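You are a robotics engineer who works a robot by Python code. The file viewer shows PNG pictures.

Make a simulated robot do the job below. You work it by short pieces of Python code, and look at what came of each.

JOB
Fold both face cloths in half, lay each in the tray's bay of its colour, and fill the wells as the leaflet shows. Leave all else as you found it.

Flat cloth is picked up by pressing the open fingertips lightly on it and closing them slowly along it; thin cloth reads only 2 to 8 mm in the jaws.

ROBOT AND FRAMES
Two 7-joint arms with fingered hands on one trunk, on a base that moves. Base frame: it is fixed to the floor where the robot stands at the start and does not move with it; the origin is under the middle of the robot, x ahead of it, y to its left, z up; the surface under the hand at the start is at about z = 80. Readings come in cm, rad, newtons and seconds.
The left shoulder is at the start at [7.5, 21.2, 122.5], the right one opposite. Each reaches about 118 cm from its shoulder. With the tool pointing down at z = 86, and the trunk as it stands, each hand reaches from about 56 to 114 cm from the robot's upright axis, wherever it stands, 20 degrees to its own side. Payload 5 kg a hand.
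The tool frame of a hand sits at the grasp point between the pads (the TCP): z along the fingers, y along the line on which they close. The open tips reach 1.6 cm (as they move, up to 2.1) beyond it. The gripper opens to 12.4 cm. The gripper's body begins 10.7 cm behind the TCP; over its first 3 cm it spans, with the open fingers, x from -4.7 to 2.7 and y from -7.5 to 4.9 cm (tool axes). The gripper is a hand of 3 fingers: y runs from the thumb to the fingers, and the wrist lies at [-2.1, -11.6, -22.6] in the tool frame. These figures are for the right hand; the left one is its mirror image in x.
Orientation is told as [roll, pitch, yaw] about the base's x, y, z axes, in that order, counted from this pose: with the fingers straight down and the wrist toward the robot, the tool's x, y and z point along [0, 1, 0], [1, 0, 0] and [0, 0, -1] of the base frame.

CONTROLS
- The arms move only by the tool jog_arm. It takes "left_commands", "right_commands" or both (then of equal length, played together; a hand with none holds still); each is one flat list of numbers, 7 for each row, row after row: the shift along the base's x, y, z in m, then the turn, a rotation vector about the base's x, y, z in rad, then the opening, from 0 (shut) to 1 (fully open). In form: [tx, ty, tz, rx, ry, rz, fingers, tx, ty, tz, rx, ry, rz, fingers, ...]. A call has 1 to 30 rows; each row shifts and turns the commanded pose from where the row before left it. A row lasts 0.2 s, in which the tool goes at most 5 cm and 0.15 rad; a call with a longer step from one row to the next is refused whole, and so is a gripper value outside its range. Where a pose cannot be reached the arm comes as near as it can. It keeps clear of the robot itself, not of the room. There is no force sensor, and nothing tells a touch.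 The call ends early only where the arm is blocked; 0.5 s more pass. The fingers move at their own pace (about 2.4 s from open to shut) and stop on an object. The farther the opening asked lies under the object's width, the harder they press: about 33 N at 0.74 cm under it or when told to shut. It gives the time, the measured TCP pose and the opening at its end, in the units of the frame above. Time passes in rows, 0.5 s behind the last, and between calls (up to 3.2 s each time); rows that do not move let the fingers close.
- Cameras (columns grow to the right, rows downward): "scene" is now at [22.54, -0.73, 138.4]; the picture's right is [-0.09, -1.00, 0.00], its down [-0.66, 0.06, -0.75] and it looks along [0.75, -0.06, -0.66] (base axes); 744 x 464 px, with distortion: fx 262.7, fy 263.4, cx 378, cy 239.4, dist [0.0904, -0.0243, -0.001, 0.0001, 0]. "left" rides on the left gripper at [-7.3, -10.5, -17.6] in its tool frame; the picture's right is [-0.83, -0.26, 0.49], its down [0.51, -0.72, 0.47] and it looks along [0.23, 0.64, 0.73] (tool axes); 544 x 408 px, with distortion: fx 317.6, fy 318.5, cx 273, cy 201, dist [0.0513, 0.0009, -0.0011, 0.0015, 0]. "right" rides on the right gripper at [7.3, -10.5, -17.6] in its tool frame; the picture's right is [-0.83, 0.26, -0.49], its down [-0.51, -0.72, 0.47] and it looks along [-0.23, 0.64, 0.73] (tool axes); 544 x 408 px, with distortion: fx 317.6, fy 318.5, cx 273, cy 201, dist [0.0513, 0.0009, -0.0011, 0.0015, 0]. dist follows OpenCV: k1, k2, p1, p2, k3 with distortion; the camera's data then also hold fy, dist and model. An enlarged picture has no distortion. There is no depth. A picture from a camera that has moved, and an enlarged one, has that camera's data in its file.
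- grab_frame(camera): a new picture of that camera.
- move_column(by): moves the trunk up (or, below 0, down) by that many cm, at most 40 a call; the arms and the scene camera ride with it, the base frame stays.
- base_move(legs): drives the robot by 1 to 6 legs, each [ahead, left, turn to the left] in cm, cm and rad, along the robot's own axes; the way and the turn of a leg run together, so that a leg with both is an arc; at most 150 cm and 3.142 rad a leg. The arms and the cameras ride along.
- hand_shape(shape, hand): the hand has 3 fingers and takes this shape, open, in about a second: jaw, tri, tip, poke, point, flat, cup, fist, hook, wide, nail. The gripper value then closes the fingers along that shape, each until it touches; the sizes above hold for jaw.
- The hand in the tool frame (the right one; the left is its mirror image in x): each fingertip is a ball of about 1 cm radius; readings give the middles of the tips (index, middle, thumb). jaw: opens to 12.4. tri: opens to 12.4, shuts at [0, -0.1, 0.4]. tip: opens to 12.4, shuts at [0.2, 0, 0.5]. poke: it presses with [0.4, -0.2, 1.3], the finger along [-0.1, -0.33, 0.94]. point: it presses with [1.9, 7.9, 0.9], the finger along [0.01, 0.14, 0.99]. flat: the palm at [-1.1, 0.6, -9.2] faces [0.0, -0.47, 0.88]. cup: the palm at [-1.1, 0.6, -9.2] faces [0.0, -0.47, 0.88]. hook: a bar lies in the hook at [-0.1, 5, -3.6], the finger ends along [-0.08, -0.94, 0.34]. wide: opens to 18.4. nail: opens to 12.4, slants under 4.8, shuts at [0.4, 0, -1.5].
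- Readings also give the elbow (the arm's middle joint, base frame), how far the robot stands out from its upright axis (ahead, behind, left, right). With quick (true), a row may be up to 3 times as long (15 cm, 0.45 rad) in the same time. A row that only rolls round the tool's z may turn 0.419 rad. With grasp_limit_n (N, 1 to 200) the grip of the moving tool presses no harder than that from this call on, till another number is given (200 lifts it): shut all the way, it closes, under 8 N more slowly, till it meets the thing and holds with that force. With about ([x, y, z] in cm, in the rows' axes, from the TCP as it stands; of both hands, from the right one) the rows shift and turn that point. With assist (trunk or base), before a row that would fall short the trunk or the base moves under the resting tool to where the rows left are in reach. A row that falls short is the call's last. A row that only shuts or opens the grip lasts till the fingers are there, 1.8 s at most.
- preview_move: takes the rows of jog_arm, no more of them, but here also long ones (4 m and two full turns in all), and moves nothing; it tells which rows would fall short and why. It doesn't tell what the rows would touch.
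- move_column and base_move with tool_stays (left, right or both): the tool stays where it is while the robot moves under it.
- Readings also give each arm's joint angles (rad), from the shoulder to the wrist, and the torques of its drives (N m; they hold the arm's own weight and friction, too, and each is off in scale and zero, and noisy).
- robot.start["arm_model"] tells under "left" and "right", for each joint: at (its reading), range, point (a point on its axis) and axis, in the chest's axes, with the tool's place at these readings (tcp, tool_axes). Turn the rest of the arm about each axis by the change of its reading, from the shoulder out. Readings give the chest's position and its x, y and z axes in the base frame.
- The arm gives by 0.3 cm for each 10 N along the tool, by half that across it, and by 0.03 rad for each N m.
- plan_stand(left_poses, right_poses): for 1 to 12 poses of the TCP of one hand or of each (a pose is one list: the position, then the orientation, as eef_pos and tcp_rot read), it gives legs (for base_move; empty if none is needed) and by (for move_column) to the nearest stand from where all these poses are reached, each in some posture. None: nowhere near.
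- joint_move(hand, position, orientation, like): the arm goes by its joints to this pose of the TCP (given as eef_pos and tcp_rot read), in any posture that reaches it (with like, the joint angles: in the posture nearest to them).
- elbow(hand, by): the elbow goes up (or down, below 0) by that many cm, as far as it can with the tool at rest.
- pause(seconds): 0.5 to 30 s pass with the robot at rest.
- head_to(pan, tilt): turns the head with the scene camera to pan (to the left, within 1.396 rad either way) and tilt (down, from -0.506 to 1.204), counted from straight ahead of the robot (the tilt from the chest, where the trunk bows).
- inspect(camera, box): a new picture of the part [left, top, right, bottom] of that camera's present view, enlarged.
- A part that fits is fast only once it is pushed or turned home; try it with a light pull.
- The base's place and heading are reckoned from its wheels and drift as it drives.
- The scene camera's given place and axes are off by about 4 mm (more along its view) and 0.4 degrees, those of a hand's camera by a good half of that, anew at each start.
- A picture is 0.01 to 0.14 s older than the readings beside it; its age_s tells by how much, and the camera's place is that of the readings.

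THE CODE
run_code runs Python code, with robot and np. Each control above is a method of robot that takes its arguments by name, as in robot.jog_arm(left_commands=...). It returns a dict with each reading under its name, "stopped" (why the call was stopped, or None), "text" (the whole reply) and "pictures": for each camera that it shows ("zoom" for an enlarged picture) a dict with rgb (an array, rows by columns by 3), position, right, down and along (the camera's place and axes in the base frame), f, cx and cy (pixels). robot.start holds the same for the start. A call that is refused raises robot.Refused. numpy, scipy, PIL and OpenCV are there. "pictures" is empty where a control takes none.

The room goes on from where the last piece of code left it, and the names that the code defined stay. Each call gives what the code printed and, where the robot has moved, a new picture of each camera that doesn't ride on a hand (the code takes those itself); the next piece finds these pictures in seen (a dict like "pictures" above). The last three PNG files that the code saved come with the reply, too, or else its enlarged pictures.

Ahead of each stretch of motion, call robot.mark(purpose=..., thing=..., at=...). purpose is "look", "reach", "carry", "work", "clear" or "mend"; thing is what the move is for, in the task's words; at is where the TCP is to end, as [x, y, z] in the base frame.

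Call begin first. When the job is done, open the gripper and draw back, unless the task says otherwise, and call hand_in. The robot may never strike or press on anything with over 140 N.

Request:
begin()

```text
The code runs in /workdir/runs/start0.
time: 0.0
left_eef_pos: [71.24, 8.06, 96.81]
left_tcp_rot: [-0.001, 0.002, 0.001]
left_grip_width: 12.38
left_shape: jaw
left_fingertips: [[-0.94, 7.09, 0.32], [1.57, 7.2, 0.49], [0.02, -7.18, 0.18]]
left_joint angles: [1.168, 0.305, -0.496, 2.066, 0.3, -1.927, 0.618]
left_joint torques: [38.14, 1.86, 10.68, 13.79, -0.73, 1.31, 0.13]
left_elbow: [38.59, 33.62, 88.4]
right_eef_pos: [57.99, -48.12, 102.61]
right_tcp_rot: [0.0, -0.001, 0.001]
right_grip_width: 12.35
right_shape: jaw
right_fingertips: [[0.89, 7.13, 0.39], [-1.56, 7.19, 0.45], [-0.01, -7.14, 0.22]]
right_joint angles: [0.67, 1.962, -0.37, 2.185, 1.347, -0.67, 0.745]
right_joint torques: [14.46, 31.36, 16.06, -5.84, -0.25, 1.01, 0.06]
right_elbow: [7.69, -66.13, 139.75]
trunk travel left (down, up): [-41.9, 14.4]
robot x, y, heading: [0.11, 0.06, -0.004]
stands out: [80.7, 26.4, 42.4, 75.0]
chest position: [5.8, -0.01, 123.51]
chest axes: [[0.8803, 0.0, -0.4745], [0.0, 1.0, 0.0], [0.4745, 0.0, 0.8803]]
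head pan, tilt: [-0.087, 0.721]
at 0 s; pictures: scene
```

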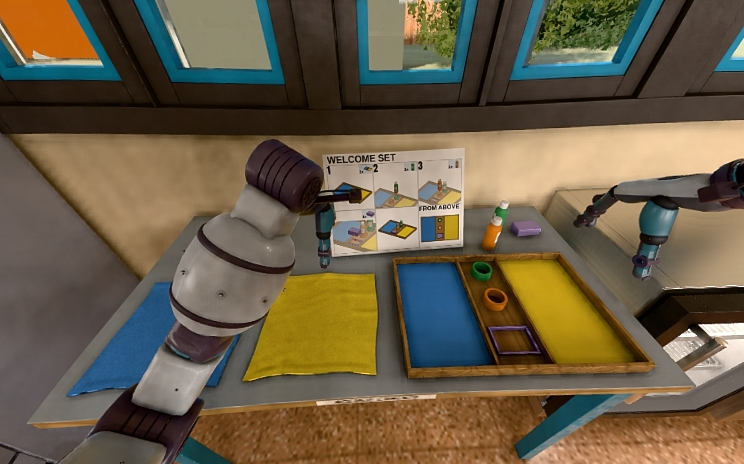

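```python
print(robot.start.keys())
print({k:v for k,v in robot.start.items() if k not in('pictures','text')})
r=robot.inspect(camera="scene", box=[310,140,480,265])
p=r['pictures']['zoom']; print({k:v for k,v in p.items() if k!='rgb'}, p['rgb'].shape)
r=robot.inspect(camera="scene", box=[380,180,680,390])
r=robot.inspect(camera="scene", box=[460,185,560,260])
```

```text
dict_keys(['stopped', 'text', 'time', 'left_eef_pos', 'left_tcp_rot', 'left_grip_width', 'left_shape', 'left_fingertips', 'left_joint angles', 'left_joint torques', 'left_elbow', 'right_eef_pos', 'right_tcp_rot', 'right_grip_width', 'right_shape', 'right_fingertips', 'right_joint angles', 'right_joint torques', 'right_elbow', 'trunk travel left (down, up)', 'robot x, y, heading', 'stands out', 'chest position', 'chest axes', 'head pan, tilt', 'pictures', 'arm_model'])
{'stopped': None, 'time': 0.0, 'left_eef_pos': [71.24, 8.06, 96.81], 'left_tcp_rot': [-0.001, 0.002, 0.001], 'left_grip_width': 12.38, 'left_shape': 'jaw', 'left_fingertips': [[-0.94, 7.09, 0.32], [1.57, 7.2, 0.49], [0.02, -7.18, 0.18]], 'left_joint angles': [1.168, 0.305, -0.496, 2.066, 0.3, -1.927, 0.618], 'left_joint torques': [38.14, 1.86, 10.68, 13.79, -0.73, 1.31, 0.13], 'left_elbow': [38.59, 33.62, 88.4], 'right_eef_pos': [57.99, -48.12, 102.61], 'right_tcp_rot': [0.0, -0.001, 0.001], 'right_grip_width': 12.35, 'right_shape': 'jaw', 'right_fingertips': [[0.89, 7.13, 0.39], [-1.56, 7.19, 0.45], [-0.01, -7.14, 0.22]], 'right_joint angles': [0.67, 1.962, -0.37, 2.185, 1.347, -0.67, 0.745], 'right_joint torques': [14.46, 31.36, 16.06, -5.84, -0.25, 1.01, 0.06], 'right_elbow': [7.69, -66.13, 139.75], 'trunk travel left (down, up)': [-41.9, 14.4], 'robot x, y, heading': [0.11, 0.06, -0.004], 'stands out': [80.7, 26.4, 42.4, 75.0], 'chest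 position': [5.8, -0.01, 123.51], 'chest axes': [[0.8803, 0.0, -0.4745], [0.0, 1.0, 0.0], [0.4745, 0.0, 0.8803]], 'head pan, tilt': [-0.087, 0.721], 'arm_model': {'left': {'at': [1.16728, 0.30543, -0.49655, 2.06734, 0.30037, -1.92772, 0.61785], 'range': [[-1.15192, 2.96706], [-0.40143, 2.56563], [-2.56563, 2.56563], [0.03491, 2.51327], [-2.86234, 2.86234], [-2.00713, 2.00713], [-3.00197, 3.00197]], 'point': [[2.0, 12.79, 0.0], [2.0, 21.17, 0.0], [14.59, 25.49, -5.38], [45.67, 33.93, -15.22], [49.28, 26.43, -3.24], [49.33, 10.13, 21.98], [54.33, 10.13, 19.68]], 'axis': [[0.0, -1.0, 0.0], [0.3927, 0.0, 0.9197], [-0.8771, -0.3007, 0.3745], [0.0561, -0.8385, -0.5419], [-0.0016, 0.5427, -0.8399], [-0.2419, -0.8152, -0.5263], [-0.9086, -0.0001, 0.4176]], 'slides': [False, False, False, False, False, False, False], 'tcp': [70.22, 8.0, 7.62], 'tool_axes': [[-0.0001, 1.0, -0.0001], [0.8804, 0.0001, 0.4743], [0.4743, 0.0, -0.8804]]}, 'right': {'at': [0.67073, 1.96175, -0.36931, 2.18568, 1.34757, -0.67038, 0.74526], 'range': [[-1.15192, 2.96706], [-0.40143, 2.56563], [-2.56563, 2.56563], [0.03491, 2.51327], [-2.86234, 2.86234], [-2.00713, 2.00713], [-3.00197, 3.00197]], 'point': [[2.0, -12.8, 0.0], [2.0, -21.17, 0.0], [-1.4, -34.44, 4.28], [-5.97, -65.9, 15.42], [8.04, -62.95, 18.2], [35.15, -50.3, 20.83], [40.15, -50.3, 18.53]], 'axis': [[0.0, -1.0, 0.0], [-0.7833, 0.0, -0.6216], [-0.2369, -0.9245, 0.2985], [-0.2531, 0.3554, 0.8998], [0.9028, 0.421, 0.0877], [0.283, -0.7352, 0.616], [0.9086, -0.0002, -0.4177]], 'slides': [False, False, False, False, False, False, False], 'tcp': [56.04, -48.17, 6.47], 'tool_axes': [[0.0004, 1.0, 0.0003], [0.8804, -0.0005, 0.4743], [0.4743, 0.0001, -0.8804]]}}}
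{'position': array([ 22.54,  -0.73, 138.4 ]), 'right': array([-0.0863, -0.9963,  0.    ]), 'down': array([-0.6574,  0.057 , -0.7514]), 'along': array([ 0.7486, -0.0649, -0.6599]), 'f': 983.6, 'cx': 310.0, 'cy': 366.2, 'age_s': 0.037} (462, 744, 3)
at 0 s; pictures: 002_zoom.png, 003_zoom.png, 004_zoom.png
```

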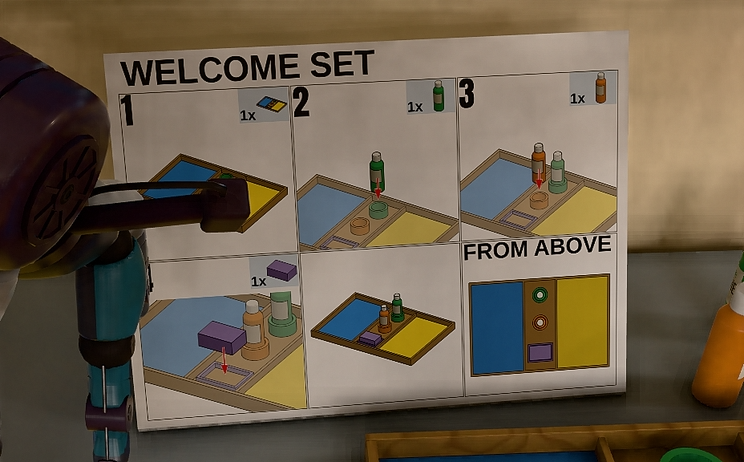

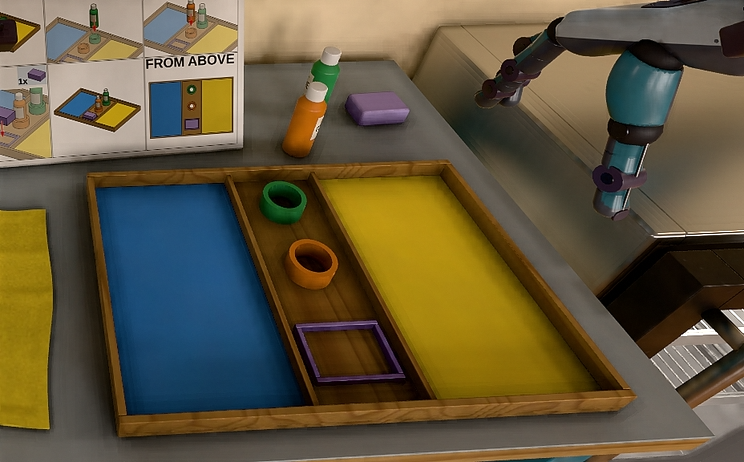

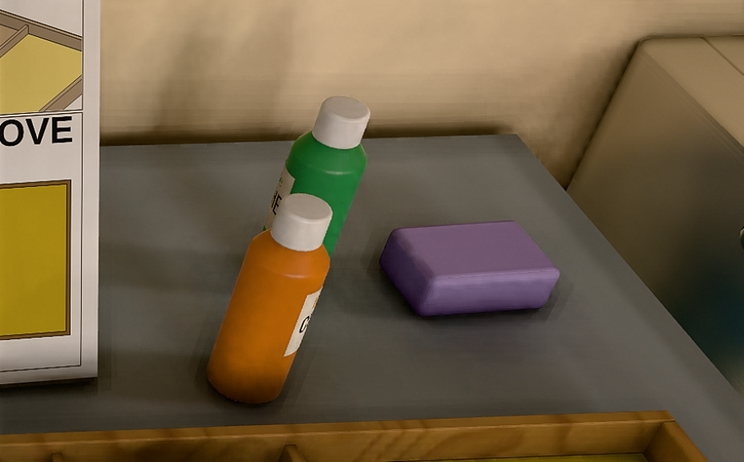

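```python
from PIL import Image
import cv2
def save(p,name,scale=1):
    im=Image.fromarray(p['rgb'] if isinstance(p,dict) else p)
    if scale!=1: im=im.resize((int(im.width*scale),int(im.height*scale)),Image.LANCZOS)
    im.save(name)
def info(p): return {k:(np.round(v,4).tolist() if isinstance(v,np.ndarray) else v) for k,v in p.items() if k!='rgb'}
S0=robot.start['pictures']['scene']; print(info(S0))
L0=robot.grab_frame(camera='left')['pictures']['left']; print(info(L0))
R0=robot.grab_frame(camera='right')['pictures']['right']; print(info(R0))
save(L0,'l.png',1.5); save(R0,'r.png',1.5); save(S0,'s.png',2)
```

```text
{'position': [22.54, -0.73, 138.4], 'right': [-0.0863, -0.9963, 0.0], 'down': [-0.6574, 0.057, -0.7514], 'along': [0.7486, -0.0649, -0.6599], 'f': 262.7, 'cx': 378.0, 'cy': 239.4, 'fy': 263.4, 'dist': [0.0904, -0.0243, -0.001, 0.0001, 0.0], 'model': 'radial', 'age_s': 0.037}
{'position': [60.73, 0.62, 114.54], 'right': [-0.2608, -0.8302, -0.4927], 'down': [-0.722, 0.5065, -0.4712], 'along': [0.6408, 0.2329, -0.7315], 'f': 317.6, 'cx': 273.0, 'cy': 201.0, 'fy': 318.5, 'dist': [0.0513, 0.0009, -0.0011, 0.0015, 0.0], 'model': 'radial', 'age_s': 0.041}
{'position': [47.72, -41.05, 120.1], 'right': [0.2611, -0.8307, 0.4917], 'down': [-0.7219, -0.5062, -0.4718], 'along': [0.6409, -0.2317, -0.7318], 'f': 317.6, 'cx': 273.0, 'cy': 201.0, 'fy': 318.5, 'dist': [0.0513, 0.0009, -0.0011, 0.0015, 0.0], 'model': 'radial', 'age_s': 0.029}
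at 0 s; pictures: l.png, r.png, s.png
```

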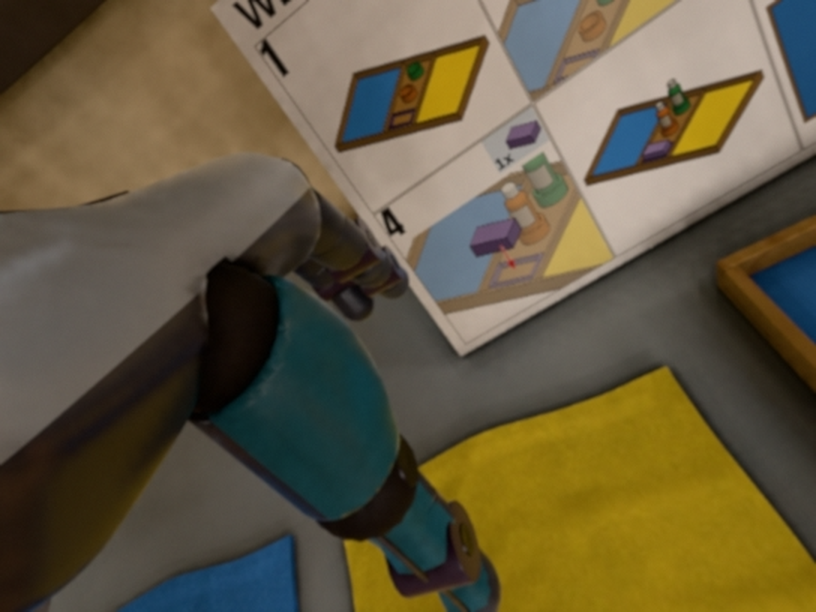

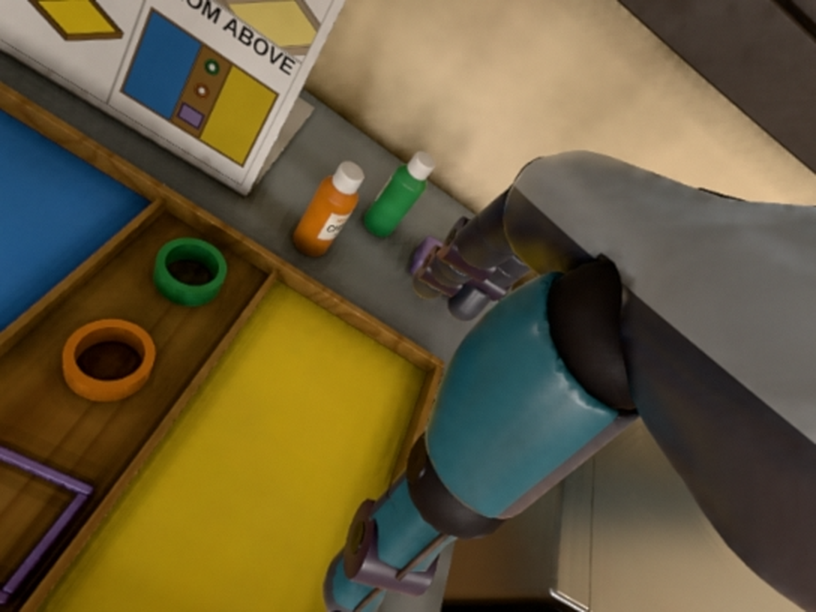

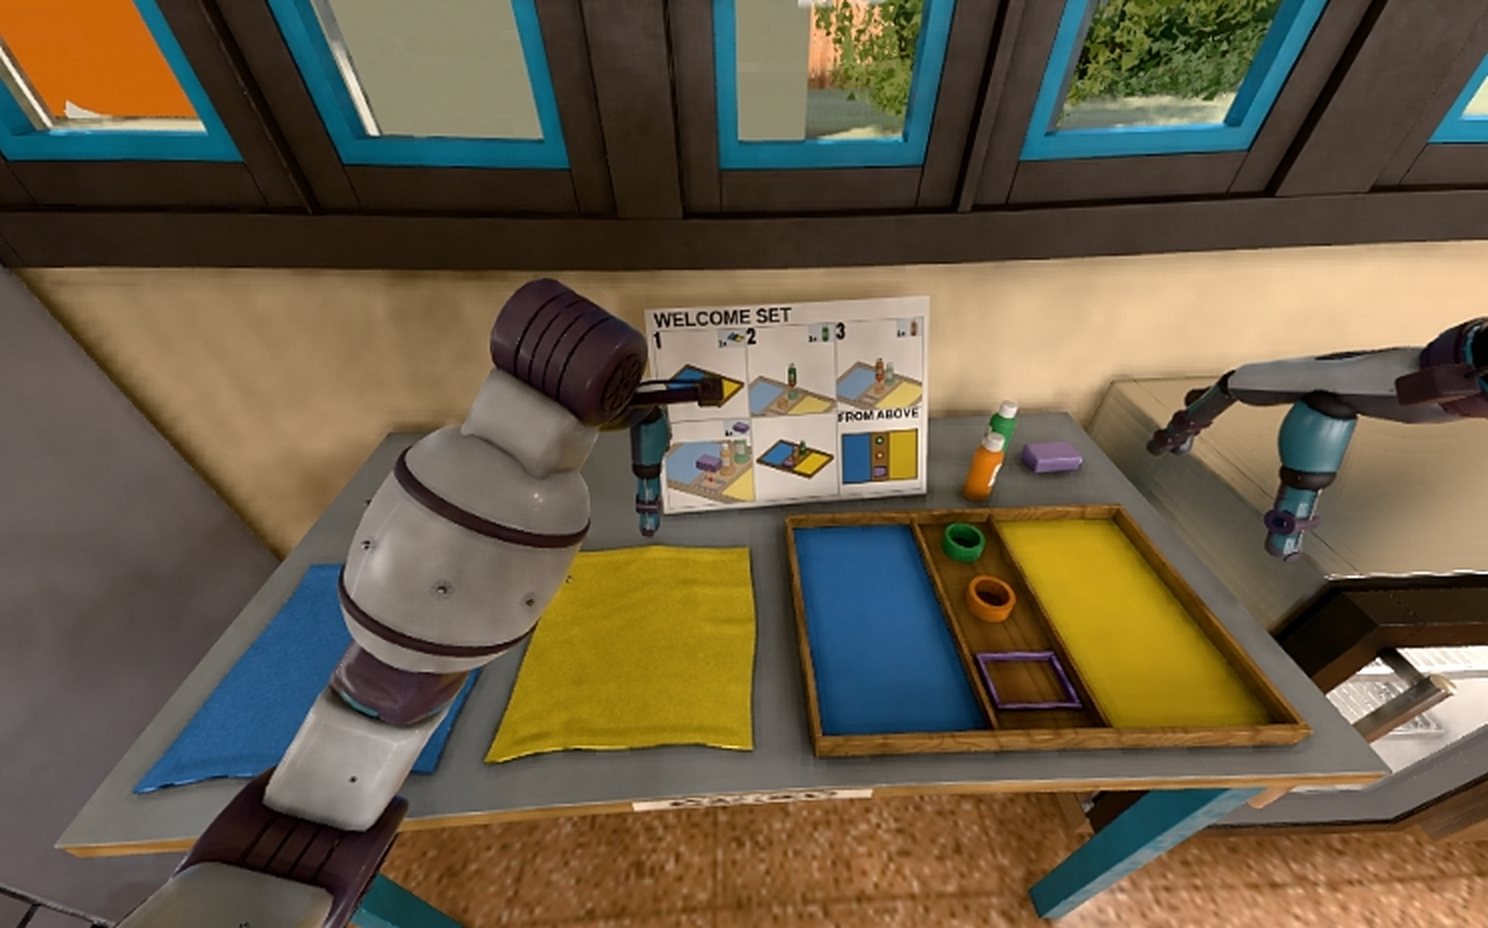

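```python
def ray(p,u,v):
    u=np.atleast_1d(np.array(u,float)); v=np.atleast_1d(np.array(v,float))
    fy=p.get('fy',p['f'])
    if 'dist' in p and p['dist'] is not None:
        K=np.array([[p['f'],0,p['cx']],[0,fy,p['cy']],[0,0,1]])
        pts=cv2.undistortPointsIter(np.stack([u,v],1).reshape(-1,1,2),K,np.array(p['dist'],float),None,None,(3,100,1e-9)).reshape(-1,2)
        x,y=pts[:,0],pts[:,1]
    else:
        x=(u-p['cx'])/p['f']; y=(v-p['cy'])/fy
    d=np.outer(x,p['right'])+np.outer(y,p['down'])+np.array(p['along'])
    return d/np.linalg.norm(d,axis=1)[:,None]
def hit(p,u,v,z=80):
    d=ray(p,u,v); o=np.array(p['position'])
    t=(z-o[2])/d[:,2]
    return np.squeeze(o+d*t[:,None])
def proj(p,P):
    P=np.atleast_2d(np.array(P,float))-np.array(p['position'])
    x=P@np.array(p['right']); y=P@np.array(p['down']); z=P@np.array(p['along'])
    x/=z;y/=z
    if 'dist' in p and p['dist'] is not None:
        k1,k2,p1,p2,k3=p['dist']; r2=x*x+y*y; k=1+k1*r2+k2*r2**2+k3*r2**3
        x,y=x*k+2*p1*x*y+p2*(r2+2*x*x), y*k+p1*(r2+2*y*y)+2*p2*x*y
    return np.squeeze(np.stack([p['cx']+p['f']*x,p['cy']+p.get('fy',p['f'])*y],1))
def tri(obs):
    A=np.zeros((3,3));b=np.zeros(3);ds=[]
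    for p,u,v in obs:
        d=ray(p,u,v)[0];o=np.array(p['position']);M=np.eye(3)-np.outer(d,d);A+=M;b+=M@o;ds.append((M,o))
    X=np.linalg.solve(A,b)
    return X,[float(np.linalg.norm(M@(X-o))) for M,o in ds]
def ortho(p,x0,x1,y0,y1,z=80,s=10,grid=5,name=None):
    # top view: up = +x, left = +y
    xs=np.arange(x1,x0,-1/s); ys=np.arange(y1,y0,-1/s)
    X,Y=np.meshgrid(xs,ys,indexing='ij')
    uv=proj(p,np.stack([X.ravel(),Y.ravel(),np.full(X.size,z)],1)).reshape(X.shape+(2,)).astype(np.float32)
    im=cv2.remap(np.ascontiguousarray(p['rgb']),uv[...,0],uv[...,1],cv2.INTER_CUBIC)
    if grid:
        ov=im.copy()
        for x in np.arange(np.ceil(x0/grid)*grid,x1+.01,grid):
            r=int(round((x1-x)*s)); cv2.line(ov,(0,r),(im.shape[1],r),(255,255,255),1)
        for y in np.arange(np.ceil(y0/grid)*grid,y1+.01,grid):
            c=int(round((y1-y)*s)); cv2.line(ov,(c,0),(c,im.shape[0]),(255,255,255),1)
        im=cv2.addWeighted(im,0.75,ov,0.25,0)
        for x in np.arange(np.ceil(x0/grid)*grid,x1+.01,grid):
            r=int(round((x1-x)*s)); cv2.putText(im,'%g'%x,(2,r-2),0,0.4,(255,255,255),1)
        for y in np.arange(np.ceil(y0/grid)*grid,y1+.01,grid):
            c=int(round((y1-y)*s)); cv2.putText(im,'%g'%y,(c+2,12),0,0.4,(255,255,255),1)
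    if name: Image.fromarray(im).save(name)
    return im
def zoom(cam,box):
    return robot.inspect(camera=cam,box=[int(b) for b in box])['pictures']['zoom']
Z1=zoom('scene',[305,380,445,420]); save(Z1,'a.png')
ortho(S0,35,110,-65,70,s=10,name='o.png')
Z2=zoom('scene',[230,255,400,395]); save(Z2,'b.png')
```

```text
at 0 s; pictures: a.png, o.png, b.png
```

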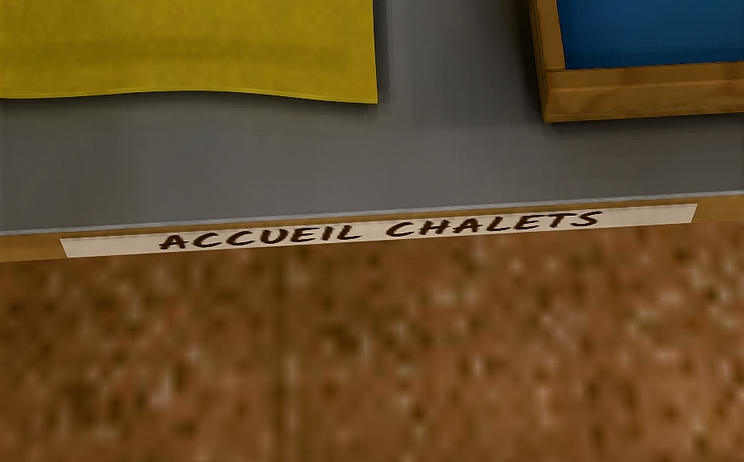

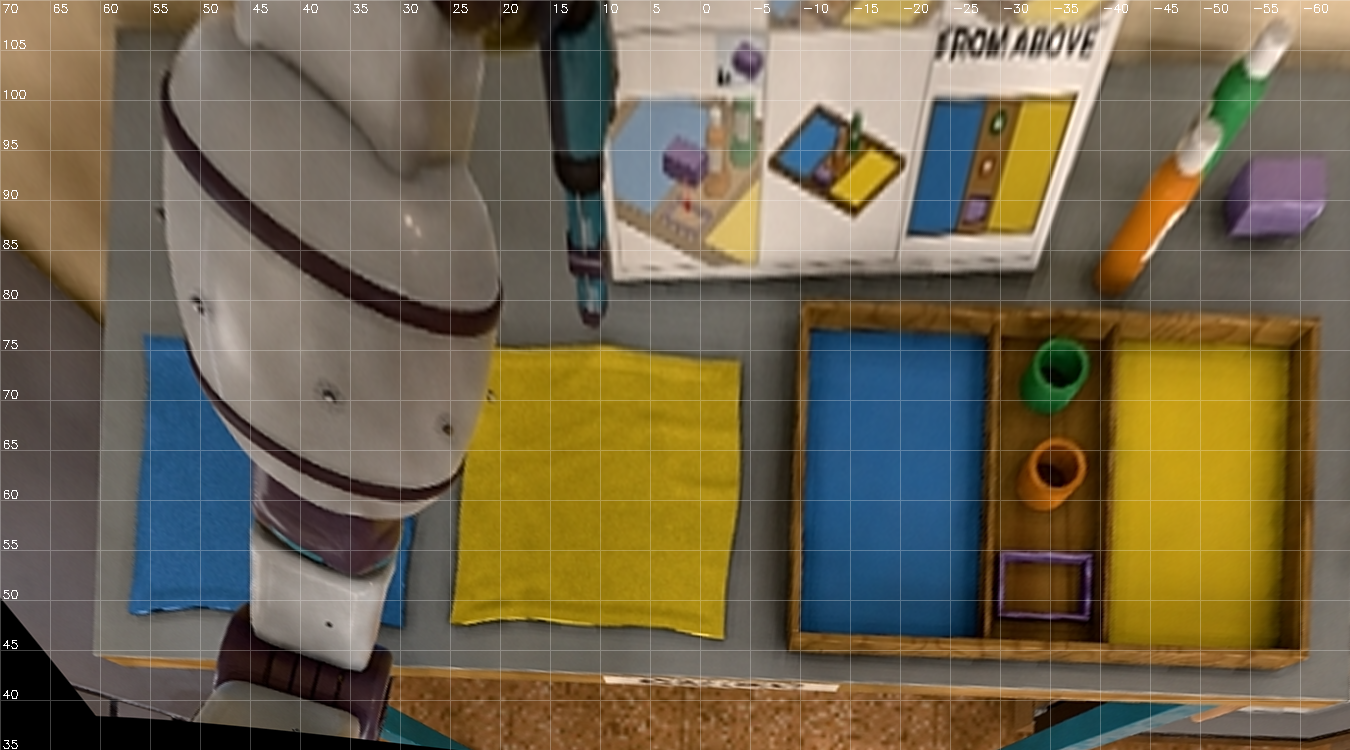

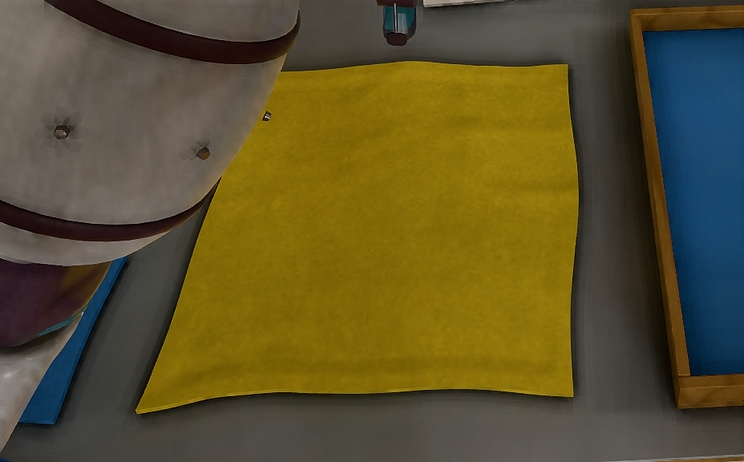

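```python
Za=zoom('scene',[235,340,315,390]); save(Za,'a.png')
Zb=zoom('scene',[330,245,420,301]); save(Zb,'b.png')
Zc=zoom('left',[280,140,544,338]); save(Zc,'c.png')
```

```text
at 0 s; pictures: a.png, b.png, c.png
```

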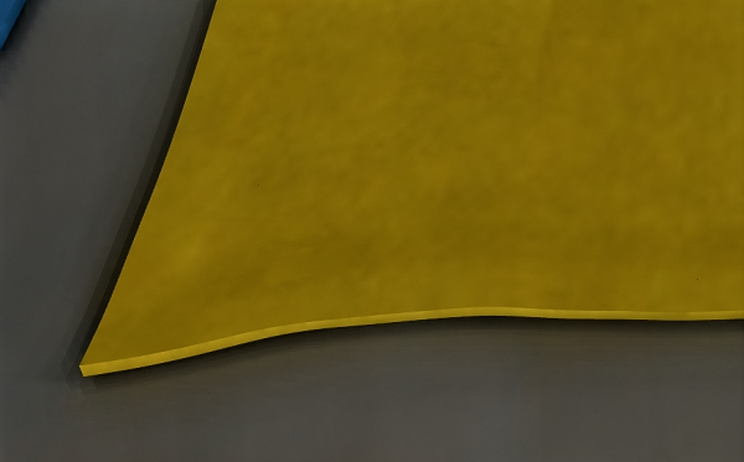

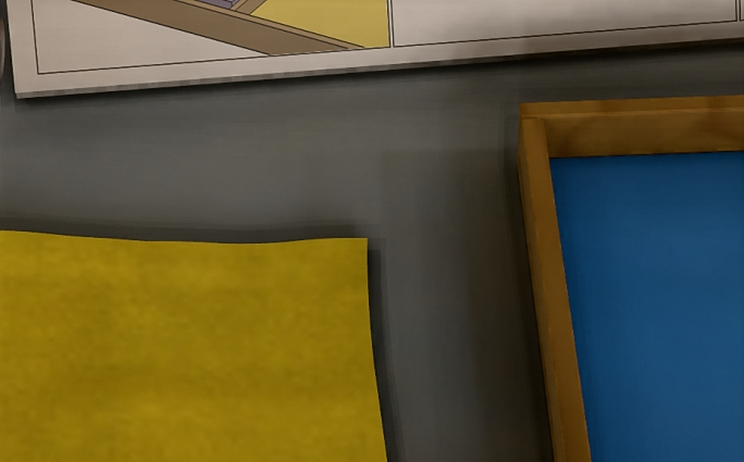

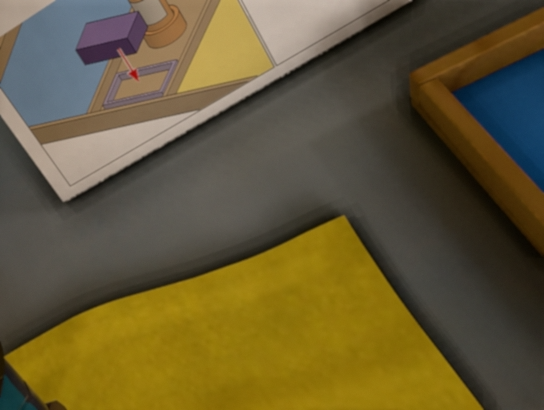

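```python
print('cloth corner',tri([(Zb,367,238),(Zc,345,215)]))
print('leaflet corner',tri([(Zb,17,97),(Zc,63,201)]))
print('tray corner top',tri([(Zb,521,103),(Zc,413,73)]))
print('bay floor corner',tri([(Zb,550,158),(Zc,454,93)]))
print('blue far right', hit(L0,291/1.5,535/1.5,80.4))
Zd=zoom('scene',[445,235,575,316]); save(Zd,'a.png')
Ze=zoom('right',[80,90,320,270]); save(Ze,'b.png',1.5)
Zf=zoom('scene',[470,300,570,380]); save(Zf,'c.png')
```

```text
cloth corner (array([74.25079543, -4.10773369, 79.36981114]), [0.041079423852080126, 0.04107942385208267])
leaflet corner (array([83.51428418,  9.0305163 , 78.524316  ]), [0.2692137519731188, 0.2692137519731209])
tray corner top (array([ 77.93381681, -10.12069355,  82.0531021 ]), [0.059701641755351115, 0.0597016417553659])
bay floor corner (array([ 76.70511832, -11.19838206,  80.46744507]), [0.19739611387163117, 0.19739611387163705])
blue far right [75.25649767 28.39227031 80.4       ]
at 0 s; pictures: a.png, b.png, c.png
```

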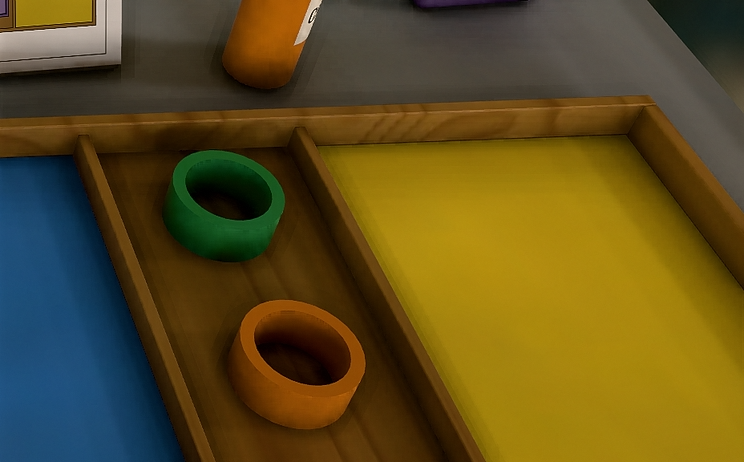

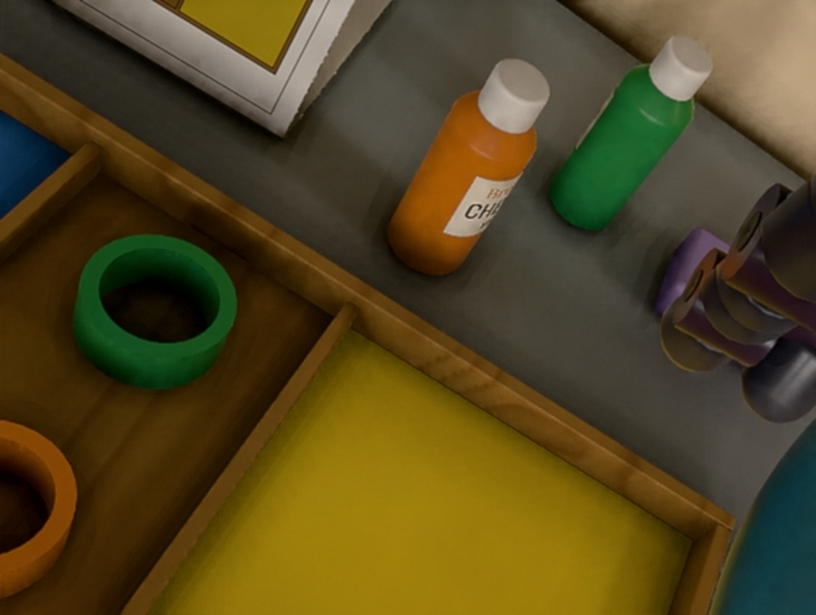

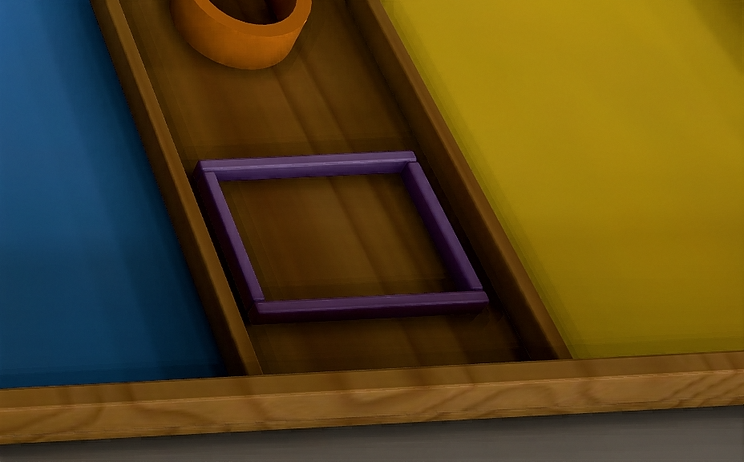

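```python
s=1.5
pairs={'tray FR top':((651,96),(735,519)),'yellow bay FR floor':((627,135),(693,540)),'yellow bay FL floor':((317,146),(352,329)),
'div R far top':((299,127),(351,304)),'div L far top':((82,135),(94,143)),'leaflet BR':((121,65),(284,135)),
'green ring top':((228,187),(158,288)),'blue bay FR floor':((75,154),(72,153))}
for k,(a,b) in pairs.items():
    X,e=tri([(Zd,*a),(Ze,b[0]/s,b[1]/s)]); print(k,X.round(2),np.round(e,2))
Zg=zoom('scene',[460,185,560,260])
for k,(a,b) in {'orange cap':((305,208),(521,78)),'green cap':((345,108),(690,53))}.items():
    X,e=tri([(Zg,*a),(Ze,b[0]/s,b[1]/s)]); print(k,X.round(2),np.round(e,2))
import json
print(robot.start['text'][:300])
```

```text
tray FR top [ 74.89 -58.38  83.54] [0.2 0.2]
yellow bay FR floor [ 74.31 -57.69  81.33] [0.23 0.23]
yellow bay FL floor [ 73.93 -40.23  82.61] [0.34 0.34]
div R far top [ 74.9  -39.65  82.91] [0.22 0.22]
div L far top [ 75.39 -28.38  82.84] [0.24 0.24]
leaflet BR [ 82.4  -33.17  81.01] [0.32 0.32]
green ring top [ 70.34 -33.79  83.95] [0.29 0.29]
blue bay FR floor [ 74.78 -27.91  82.24] [0.33 0.33]
orange cap [ 81.72 -40.71  91.88] [0.24 0.24]
green cap [ 89.68 -46.33  91.89] [0.2 0.2]
time: 0.0
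left_eef_pos: [71.24, 8.06, 96.81]
left_tcp_rot: [-0.001, 0.002, 0.001]
left_grip_width: 12.38
left_shape: jaw
left_fingertips: [[-0.94, 7.09, 0.32], [1.57, 7.2, 0.49], [0.02, -7.18, 0.18]]
left_joint angles: [1.168, 0.305, -0.496, 2.066, 0.3, -1.927, 0.618]
left_joint torques: [38.14, 1.8
at 0 s; pictures: 015_zoom.png
```

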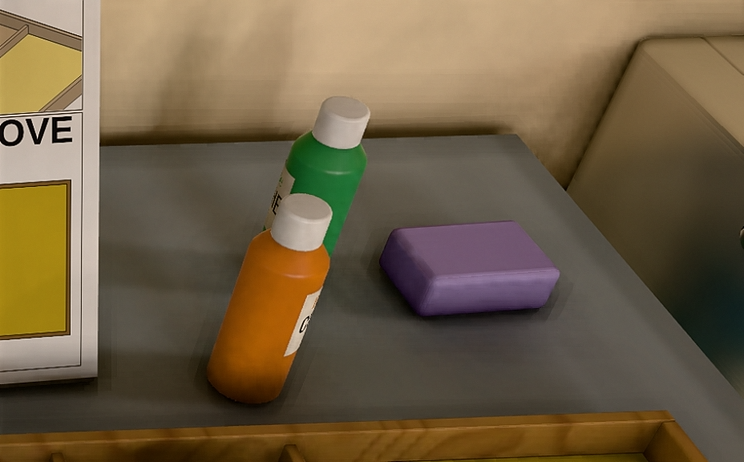

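```python
from scipy.spatial.transform import Rotation as Rot
from scipy.optimize import least_squares
R0m=np.array([[0,1,0],[1,0,0],[0,0,-1.]]).T
def Rtool(rpy): return Rot.from_euler('xyz',rpy).as_matrix()@R0m
def rpy_of(R): return Rot.from_matrix(R@R0m.T).as_euler('xyz')
AM=robot.start['arm_model']
ST=robot.start
def chest(st=None):
    st=st or ST
    return np.array(st['chest position']),np.array(st['chest axes']).T
def fk(h,q,st=None):
    m=AM[h]; R=np.eye(3); t=np.zeros(3); pts=[]
    for i in range(7):
        p=np.array(m['point'][i]); a=np.array(m['axis'][i]); a=a/np.linalg.norm(a)
        pts.append(R@p+t)
        Ri=Rot.from_rotvec(a*(q[i]-m['at'][i])).as_matrix()
        t=R@(p-Ri@p)+t; R=R@Ri
    cp,cR=chest(st)
    return cR@(R@np.array(m['tcp'])+t)+cp, cR@R@np.array(m['tool_axes']).T, np.array([cR@p+cp for p in pts])
def ik(h,P,R,q0,w=0.02,st=None,elb=None,we=0.02):
    rg=np.array(AM[h]['range'])
    def f(q):
        p,Rq,pts=fk(h,q,st)
        r=[p-P,30*Rot.from_matrix(Rq@R.T).as_rotvec(),w*(q-q0)]
        if elb is not None: r.append(we*(pts[3]-elb))
        return np.concatenate(r)
    s=least_squares(f,np.clip(q0,rg[:,0]+.03,rg[:,1]-.03),bounds=(rg[:,0]+.02,rg[:,1]-.02))
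    p,Rq,pts=fk(h,s.x,st)
    return s.x,np.linalg.norm(p-P)+30*np.linalg.norm(Rot.from_matrix(Rq@R.T).as_rotvec()),pts
for h in('left','right'):
    p,R,pts=fk(h,ST[h+'_joint angles']); print(p.round(2),rpy_of(R).round(3),pts[3].round(1),pts[5].round(1))
qL=np.array(ST['left_joint angles']); qR=np.array(ST['right_joint angles'])
def ori(yaw,tilt=0): # tilt about base x ; + leans the hand toward -y
    return Rot.from_rotvec([tilt,0,0]).as_matrix()@Rtool([0,0,yaw])
np.set_printoptions(suppress=True,linewidth=170)
for nm,xl,xr in(('left near',51,70.5),('left far',70.5,51)):
  print(nm)
  for y,z,t in((43,82,0),(43,99,0),(10,82,0),(10,99,0),(-23,84,0.6),(-42,99,0),(-53,84,0.6)):
    a=ik('left',np.array([xl,y,z]),ori(-np.pi/2,t),np.array([1.2,1.0,-0.8,1.8,0,-1,0]),w=0.1)
    b=ik('right',np.array([xr,y,z]),ori(np.pi/2,t),qR,w=0.1)
    print(y,z,t,'L',a[0].round(2),round(a[1],2),a[2][3].round(0),'R',b[0].round(2),round(b[1],2),b[2][3].round(0))
```

```text
[71.3   8.   96.93] [-0.001 -0.     0.001] [38.8 33.9 88.5] [ 59.7  10.1 119.5]
[ 58.2  -48.24 102.57] [-0.001  0.001 -0.001] [  7.9 -65.9 139.9] [ 46.6 -50.3 125.1]
left near
43 82 0 L [ 0.85  1.46 -0.67  1.9   2.02 -1.12 -1.4 ] 0.0 [ 13.  68. 117.] R [-1.13  2.55  1.3   1.95  1.41 -0.29 -0.13] 42.45 [ 49. -45. 119.]
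43 99 0 L [ 1.23  1.57 -0.76  1.98  2.17 -1.31 -1.25] 0.0 [ 11.  69. 122.] R [-1.13  2.55  1.51  1.97  1.52 -0.43 -0.15] 40.32 [ 49. -45. 120.]
10 82 0 L [ 1.07  0.89 -0.83  2.18  1.39 -1.24 -0.59] 0.0 [27. 57. 97.] R [-1.13  2.55  1.28  1.74  1.83 -0.58 -0.62] 8.59 [ 49. -45. 119.]
10 99 0 L [ 1.3   0.86 -0.68  2.27  1.6  -1.46 -0.39] 0.0 [ 33.  56. 102.] R [-1.1   2.55  1.57  1.76  1.83 -0.89 -0.5 ] 5.66 [ 49. -45. 121.]
-23 84 0.6 L [ 1.32 -0.09 -1.12  1.67  0.8  -1.99 -0.17] 0.0 [44. 13. 92.] R [ 1.01  0.7  -0.37  1.43  2.01 -1.45 -1.36] 0.0 [ 29. -51.  92.]
-42 99 0 L [ 1.44 -0.26 -1.    1.62  0.92 -1.56 -0.11] 0.0 [45.  6. 97.] R [-0.5   2.1   0.7   1.48  2.58 -1.16 -1.56] 0.0 [ 31. -61. 134.]
-53 84 0.6 L [ 1.78 -0.38 -1.57  1.19  1.27 -1.33  0.02] 12.97 [ 49.   0. 110.] R [ 1.61  1.   -1.4   0.72 -0.41  1.73  1.16] 0.01 [ 34. -59. 110.]
left far
43 82 0 L [ 1.08  0.81 -0.31  1.39  1.52 -1.72 -1.37] 0.0 [29. 55. 96.] R [-1.13  2.55  1.11  2.13  2.84  0.09 -1.58] 43.05 [ 49. -45. 119.]
43 99 0 L [ 1.28  0.85 -0.28  1.47  1.62 -1.9  -1.17] 0.0 [ 33.  57. 102.] R [-1.13  2.55  1.49  2.2   1.28 -0.47  0.2 ] 36.6 [ 49. -45. 120.]
10 82 0 L [ 1.2   0.56 -0.67  1.66  1.37 -1.48 -0.87] 0.0 [37. 45. 93.] R [-1.13  2.55  1.21  2.11  1.32 -0.59 -0.01] 2.22 [ 49. -45. 119.]
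10 99 0 L [ 1.4   0.56 -0.6   1.73  1.49 -1.67 -0.68] 0.0 [42. 45. 99.] R [-0.92  2.55  1.37  2.16  1.64 -0.76 -0.03] 0.01 [ 49. -45. 128.]
-23 84 0.6 L [ 1.48 -0.2  -0.94  1.13  0.72 -1.83 -0.57] 0.0 [47.  9. 99.] R [ 0.49  0.92 -0.14  1.94  2.1  -1.25 -1.33] 0.0 [ 11. -59.  93.]
-42 99 0 L [ 1.58 -0.36 -0.75  1.06  0.92 -1.49 -0.54] 0.0 [ 48.   2. 104.] R [ 0.32  1.65  0.1   2.    2.22 -1.23 -1.28] 0.0 [ 12. -69. 126.]
-53 84 0.6 L [ 1.86 -0.38 -1.57  0.88  1.36 -1.19 -0.3 ] 17.82 [ 50.   0. 114.] R [ 0.89  1.42 -0.82  1.38 -0.4   1.51  1.14] 0.0 [ 14. -68. 115.]
at 0 s; pictures: none, as the robot has not moved
```

```python
def fkq(h,q,st=None):
    return fk(h,q,st)
def swivel(h,P,R,st=None,n=24,seeds=None):
    # analytic wrist/shoulder, sample elbow circle
    p0,Ra,pts=fk(h,AM[h]['at'],st)
    sh=pts[1]; wl=Ra.T@(pts[5]-p0); W=P+R@wl
    a=np.linalg.norm(pts[3]-sh); b=np.linalg.norm(pts[5]-pts[3]); d=np.linalg.norm(W-sh)
    u=(W-sh)/d; l=(a*a-b*b+d*d)/(2*d); r=np.sqrt(max(a*a-l*l,1))
    dn=np.array([0,0,-1.]); dn-=u*(dn@u); dn/=np.linalg.norm(dn); out=np.cross(u,dn)
    if (out[1]>0)!=(h=='left'): out=-out
    res=[]
    for ang in (20,40,60,80,100,120):
        E=sh+u*l+r*(np.cos(np.radians(ang))*dn+np.sin(np.radians(ang))*out)
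        best=None
        for q0 in ([1.2,.8,-.7,1.8,1.4,-1.3,-.7],[1.0,.6,-.5,1.8,.3,-1.3,.6]):
            q,e,pp=ik(h,P,R,np.array(q0),w=0.01,st=st,elb=E,we=0.05)
            if e<0.3: best=(ang,q,pp[3]);break
        if best: res.append(best)
    return res,d
for h,x,yaw in(('left',51,-1),('right',70.5,1),('left',70.5,-1),('right',51,1)):
  print('==',h,x)
  for y,z,t in((43,82,0),(10,82,0),(-23,84,0.6)):
    res,d=swivel(h,np.array([x,y,z]),ori(yaw*np.pi/2,t))
    print(y,z,t,'d',round(d))
    for a,q,E in res[1::2]: print('    ',a,q.round(2),E.round(0))
```

```text
== left 51
43 82 0 d 59
     40 [ 0.54  0.71  0.27  1.9   1.45 -1.93 -1.26] [13. 53. 87.]
     80 [ 0.45  1.25 -0.1   1.9   1.84 -1.35 -1.3 ] [ 10.  66. 107.]
     120 [ 2.59  1.45 -2.55  1.9   2.21 -0.96 -1.51] [ 16.  68. 124.]
10 82 0 d 49
     40 [ 0.78  0.58 -0.4   2.18  1.23 -1.62 -0.69] [22. 46. 85.]
     80 [ 1.4   1.01 -1.23  2.18  1.48 -1.   -0.55] [ 31.  60. 106.]
     120 [ 2.38  0.84 -2.41  2.18  1.84 -0.37 -0.64] [ 40.  55. 130.]
-23 84 0.6 d 67
     40 [ 1.32 -0.09 -1.12  1.67  0.8  -1.99 -0.17] [44. 13. 92.]
     80 [ 1.8   0.01 -1.59  1.67  1.3  -1.53  0.09] [ 54.  18. 110.]
     120 [ 2.28 -0.12 -2.07  1.67  1.75 -1.    0.12] [ 54.  12. 131.]
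== right 70.5
43 82 0 d 86
     40 [ 1.5  -0.3  -1.01  0.92  1.06 -1.19 -0.63] [ 46.  -4. 100.]
     80 [ 1.79 -0.22 -1.57  0.92  1.64 -0.88 -0.54] [ 52.  -7. 110.]
     120 [ 2.09 -0.3  -2.13  0.92  2.42 -0.6  -0.75] [ 52.  -4. 122.]
10 82 0 d 70
     40 [ 1.27  0.25 -0.78  1.57  1.16 -1.45 -0.69] [ 42. -31.  91.]
     80 [ 1.72  0.46 -1.47  1.57  1.61 -0.96 -0.59] [ 50. -39. 108.]
     120 [ 2.21  0.34 -2.18  1.57  2.32 -0.48 -0.88] [ 53. -34. 127.]
-23 84 0.6 d 74
     40 [ 0.97  0.61 -0.23  1.43  1.89 -1.54 -1.32] [ 29. -48.  89.]
     80 [ 1.34  0.96 -1.05  1.43  2.48 -1.16 -1.6 ] [ 31. -59. 104.]
     120 [ 1.73  1.01 -1.65  1.43  2.84 -1.05 -1.83] [ 34. -60. 113.]
== left 70.5
43 82 0 d 75
     40 [ 1.05  0.71 -0.15  1.39  1.39 -1.83 -1.38] [30. 52. 93.]
     80 [ 1.41  1.07 -0.99  1.39  1.92 -1.37 -1.42] [ 29.  62. 109.]
     120 [ 2.28  1.03 -2.32  1.39  2.57 -1.01 -1.72] [ 34.  61. 126.]
10 82 0 d 68
     40 [ 1.14  0.48 -0.53  1.66  1.28 -1.59 -0.9 ] [36. 42. 90.]
     80 [ 1.62  0.78 -1.32  1.66  1.73 -1.06 -0.86] [ 41.  52. 108.]
     120 [ 2.26  0.67 -2.26  1.66  2.43 -0.6  -1.21] [ 47.  49. 128.]
-23 84 0.6 d 82
     40 [ 1.49 -0.19 -0.97  1.13  0.75 -1.82 -0.55] [48.  9. 99.]
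     80 [ 1.83 -0.08 -1.53  1.13  1.35 -1.49 -0.36] [ 54.  14. 112.]
     120 [ 2.18 -0.16 -2.09  1.13  1.95 -1.11 -0.39] [ 54.  10. 126.]
== right 51
43 82 0 d 72
     40 [ 1.31 -0.18 -1.17  1.51  0.85 -1.3  -0.2 ] [ 42. -10.  92.]
     80 [ 1.76 -0.1  -1.64  1.51  1.22 -0.87  0.08] [ 53. -13. 108.]
     120 [ 2.2  -0.24 -2.1   1.51  1.61 -0.38  0.21] [ 53.  -7. 127.]
10 82 0 d 53
     40 [ 1.05  0.38 -0.84  2.08  1.03 -1.49 -0.39] [ 34. -36.  85.]
     80 [ 1.66  0.6  -1.54  2.08  1.25 -0.92 -0.12] [ 46. -45. 106.]
     120 [ 2.29  0.41 -2.25  2.08  1.33 -0.32  0.17] [ 52. -38. 130.]
-23 84 0.6 d 58
     40 [ 0.49  0.61  0.1   1.94  1.87 -1.56 -1.2 ] [ 11. -49.  84.]
     80 [ 0.63  1.15 -0.45  1.94  2.33 -1.04 -1.5 ] [ 14. -64. 102.]
     120 [ 1.77  1.34 -1.83  1.94  2.84 -0.83 -1.93] [ 21. -67. 117.]
at 0 s; pictures: none, as the robot has not moved
```

```python
from scipy.spatial.transform import Slerp
from scipy.interpolate import PchipInterpolator, CubicSpline
CMD={h:dict(p=np.array(ST[h+'_eef_pos'],float),R=Rtool(ST[h+'_tcp_rot']),g=1.0) for h in('left','right')}
LOG=[]; TIPS={'left':[], 'right':[]}
def show(r,hands=('left','right')):
    global ST
    ST=r; LOG.append(r)
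    print('t',r['time'],'stopped',r['stopped'],'base',r['robot x, y, heading'],'chest',r['chest position'])
    for h in hands:
        p=np.array(r[h+'_eef_pos']); R=Rtool(r[h+'_tcp_rot'])
        tips=(R@np.array(r[h+'_fingertips']).T).T+p
        TIPS[h].append((r[h+'_grip_width'],r[h+'_fingertips']))
        print(h,'p',p,'err',(p-CMD[h]['p']).round(2),'rerr',Rot.from_matrix(R@CMD[h]['R'].T).as_rotvec().round(3),'w',r[h+'_grip_width'],'elbow',r[h+'_elbow'])
        print('   tips tool',r[h+'_fingertips'],'base',tips.round(2).tolist())
        print('   q',r[h+'_joint angles'],'tau',r[h+'_joint torques'])
def sync(hands=('left','right')):
    for h in hands:
        CMD[h]['p']=np.array(ST[h+'_eef_pos'],float); CMD[h]['R']=Rtool(ST[h+'_tcp_rot'])
def rows_from(h,poses):
    p,R=CMD[h]['p'],CMD[h]['R']; out=[]
    for P,Q,g in poses:
        d=(np.array(P)-p)/100; rv=Rot.from_matrix(Q@R.T).as_rotvec()
        assert np.linalg.norm(d)<=0.05 and np.linalg.norm(rv)<=0.15,(h,len(out)//7,np.linalg.norm(d),np.linalg.norm(rv))
        out+=[float(x) for x in d]+[float(x) for x in rv]+[float(np.clip(g,0,1))]; p,R=np.array(P),Q
    return out
def ease(n,a=0.25):
    t=(np.arange(n)+.5)/n; v=np.minimum(1,np.minimum(t,1-t)/a) if a>0 else np.ones(n)
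    s=np.cumsum(v); return s/s[-1]
def path(h,keys,n,a=0.25,ts=None):
    # keys: list of (P,R,g) passed through smoothly, from the commanded pose
    ks=[(CMD[h]['p'],CMD[h]['R'],CMD[h]['g'])]
    for P,R,g in keys: ks.append((np.array(P,float) if P is not None else ks[-1][0],R if R is not None else ks[-1][1],g if g is not None else ks[-1][2]))
    Ps=np.array([k[0] for k in ks]); Rs=Rot.from_matrix(np.array([k[1] for k in ks]))
    if ts is None:
        d=np.maximum(np.linalg.norm(np.diff(Ps,axis=0),axis=1),33*(Rs[1:]*Rs[:-1].inv()).magnitude())+1e-3
        ts=np.cumsum(d)/d.sum()
    ts=np.concatenate([[0],ts]); ts[-1]=1
    s=np.clip(ease(n,a),0,1)
    P=PchipInterpolator(ts,Ps)(s) if len(ks)>2 else Ps[0]+np.outer(s,Ps[1]-Ps[0])
    R=Slerp(ts,Rs)(s).as_matrix(); g=np.interp(s,ts,[k[2] for k in ks])
    return list(zip(P,R,g))
def args(L,Rr):
    kw={}
    if L is not None: kw['left_commands']=rows_from('left',L)
    if Rr is not None: kw['right_commands']=rows_from('right',Rr)
    return kw
def prev(L=None,Rr=None):
    r=robot.preview_move(**args(L,Rr)); print(r['text']); return r
def go(L=None,Rr=None,**k):
    r=robot.jog_arm(**args(L,Rr),**k)
    for h,ps in(('left',L),('right',Rr)):
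        if ps is not None: CMD[h]=dict(p=np.array(ps[-1][0]),R=ps[-1][1],g=float(ps[-1][2]))
    show(r,[h for h,ps in(('left',L),('right',Rr)) if ps is not None])
    if r['stopped']: print(r['text'])
    return r
th=-0.05
L=path('left',[([70.8,10,90],ori(-np.pi/2+th),0.5)],20)
Rr=path('right',[([51,11,90],ori(np.pi/2+th),0.5)],20)
r=prev(L,Rr); print({k:v for k,v in r.items() if k!='text'})
```

```text
every row is in reach
left fingertips at the last pose, as now bent (base frame): [[69.5, 2.9, 89.6], [72.0, 2.7, 89.5], [71.1, 17.1, 89.8]]
right fingertips at the last pose, as now bent (base frame): [[50.6, 18.1, 89.5], [53.1, 18.0, 89.4], [50.7, 3.7, 89.7]]
{'stopped': None, 'every row is in reach': '', 'left fingertips at the last pose, as now bent (base frame)': [[69.5, 2.9, 89.6], [72.0, 2.7, 89.5], [71.1, 17.1, 89.8]], 'right fingertips at the last pose, as now bent (base frame)': [[50.6, 18.1, 89.5], [53.1, 18.0, 89.4], [50.7, 3.7, 89.7]], 'pictures': {}}
at 0 s; pictures: scene
```

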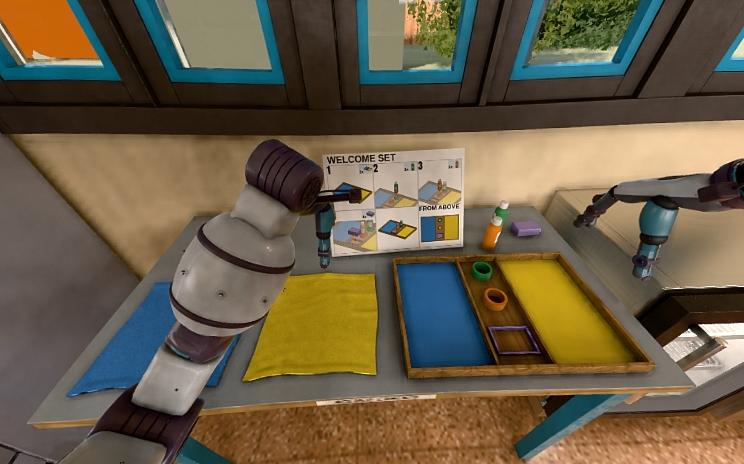

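```python
robot.mark(purpose="reach",thing="yellow face cloth",at=[70.8,10,82.2])
L=path('left',[([70.8,10,93],ori(-np.pi/2+th),0.5)],22)
Rr=path('right',[([51,11,93],ori(np.pi/2+th),0.5)],22)
r=go(L,Rr)
def cams():
    return [robot.grab_frame(camera=c)['pictures'][c] for c in('scene','left','right')]
S1,L1,R1=cams(); save(L1,'l.png',1.5); save(R1,'r.png',1.5)
```

```text
t 5.0 stopped None base [0.11, 0.06, -0.004] chest [5.66, 0.06, 123.63]
left p [70.67  9.96 93.07] err [-0.13 -0.04  0.07] rerr [-0.    -0.001 -0.   ] w 6.22 elbow [39.61, 41.45, 93.94]
   tips tool [[-0.86, 4.0, 0.48], [1.55, 4.13, 0.52], [-0.01, -4.22, 0.41]] base [[69.61, 6.01, 92.59], [72.01, 5.76, 92.55], [70.87, 14.18, 92.66]]
   q [1.274, 0.475, -0.51, 1.696, 1.374, -1.723, -0.812] tau [42.08, 5.72, 14.5, 14.15, 0.91, 1.03, 0.12]
right p [51.2  11.03 92.9 ] err [ 0.2   0.03 -0.1 ] rerr [-0.007 -0.003 -0.005] w 6.27 elbow [49.78, -44.18, 121.98]
   tips tool [[0.87, 4.13, 0.54], [-1.52, 4.03, 0.41], [-0.03, -4.22, 0.32]] base [[50.56, 15.2, 92.33], [52.94, 14.97, 92.47], [51.0, 6.81, 92.61]]
   q [-1.084, 2.562, 1.408, 2.15, 1.424, -0.796, 0.086] tau [35.1, -1.52, 17.99, 1.01, 0.14, 1.42, 0.0]
at 5 s; pictures: scene, l.png, r.png
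```

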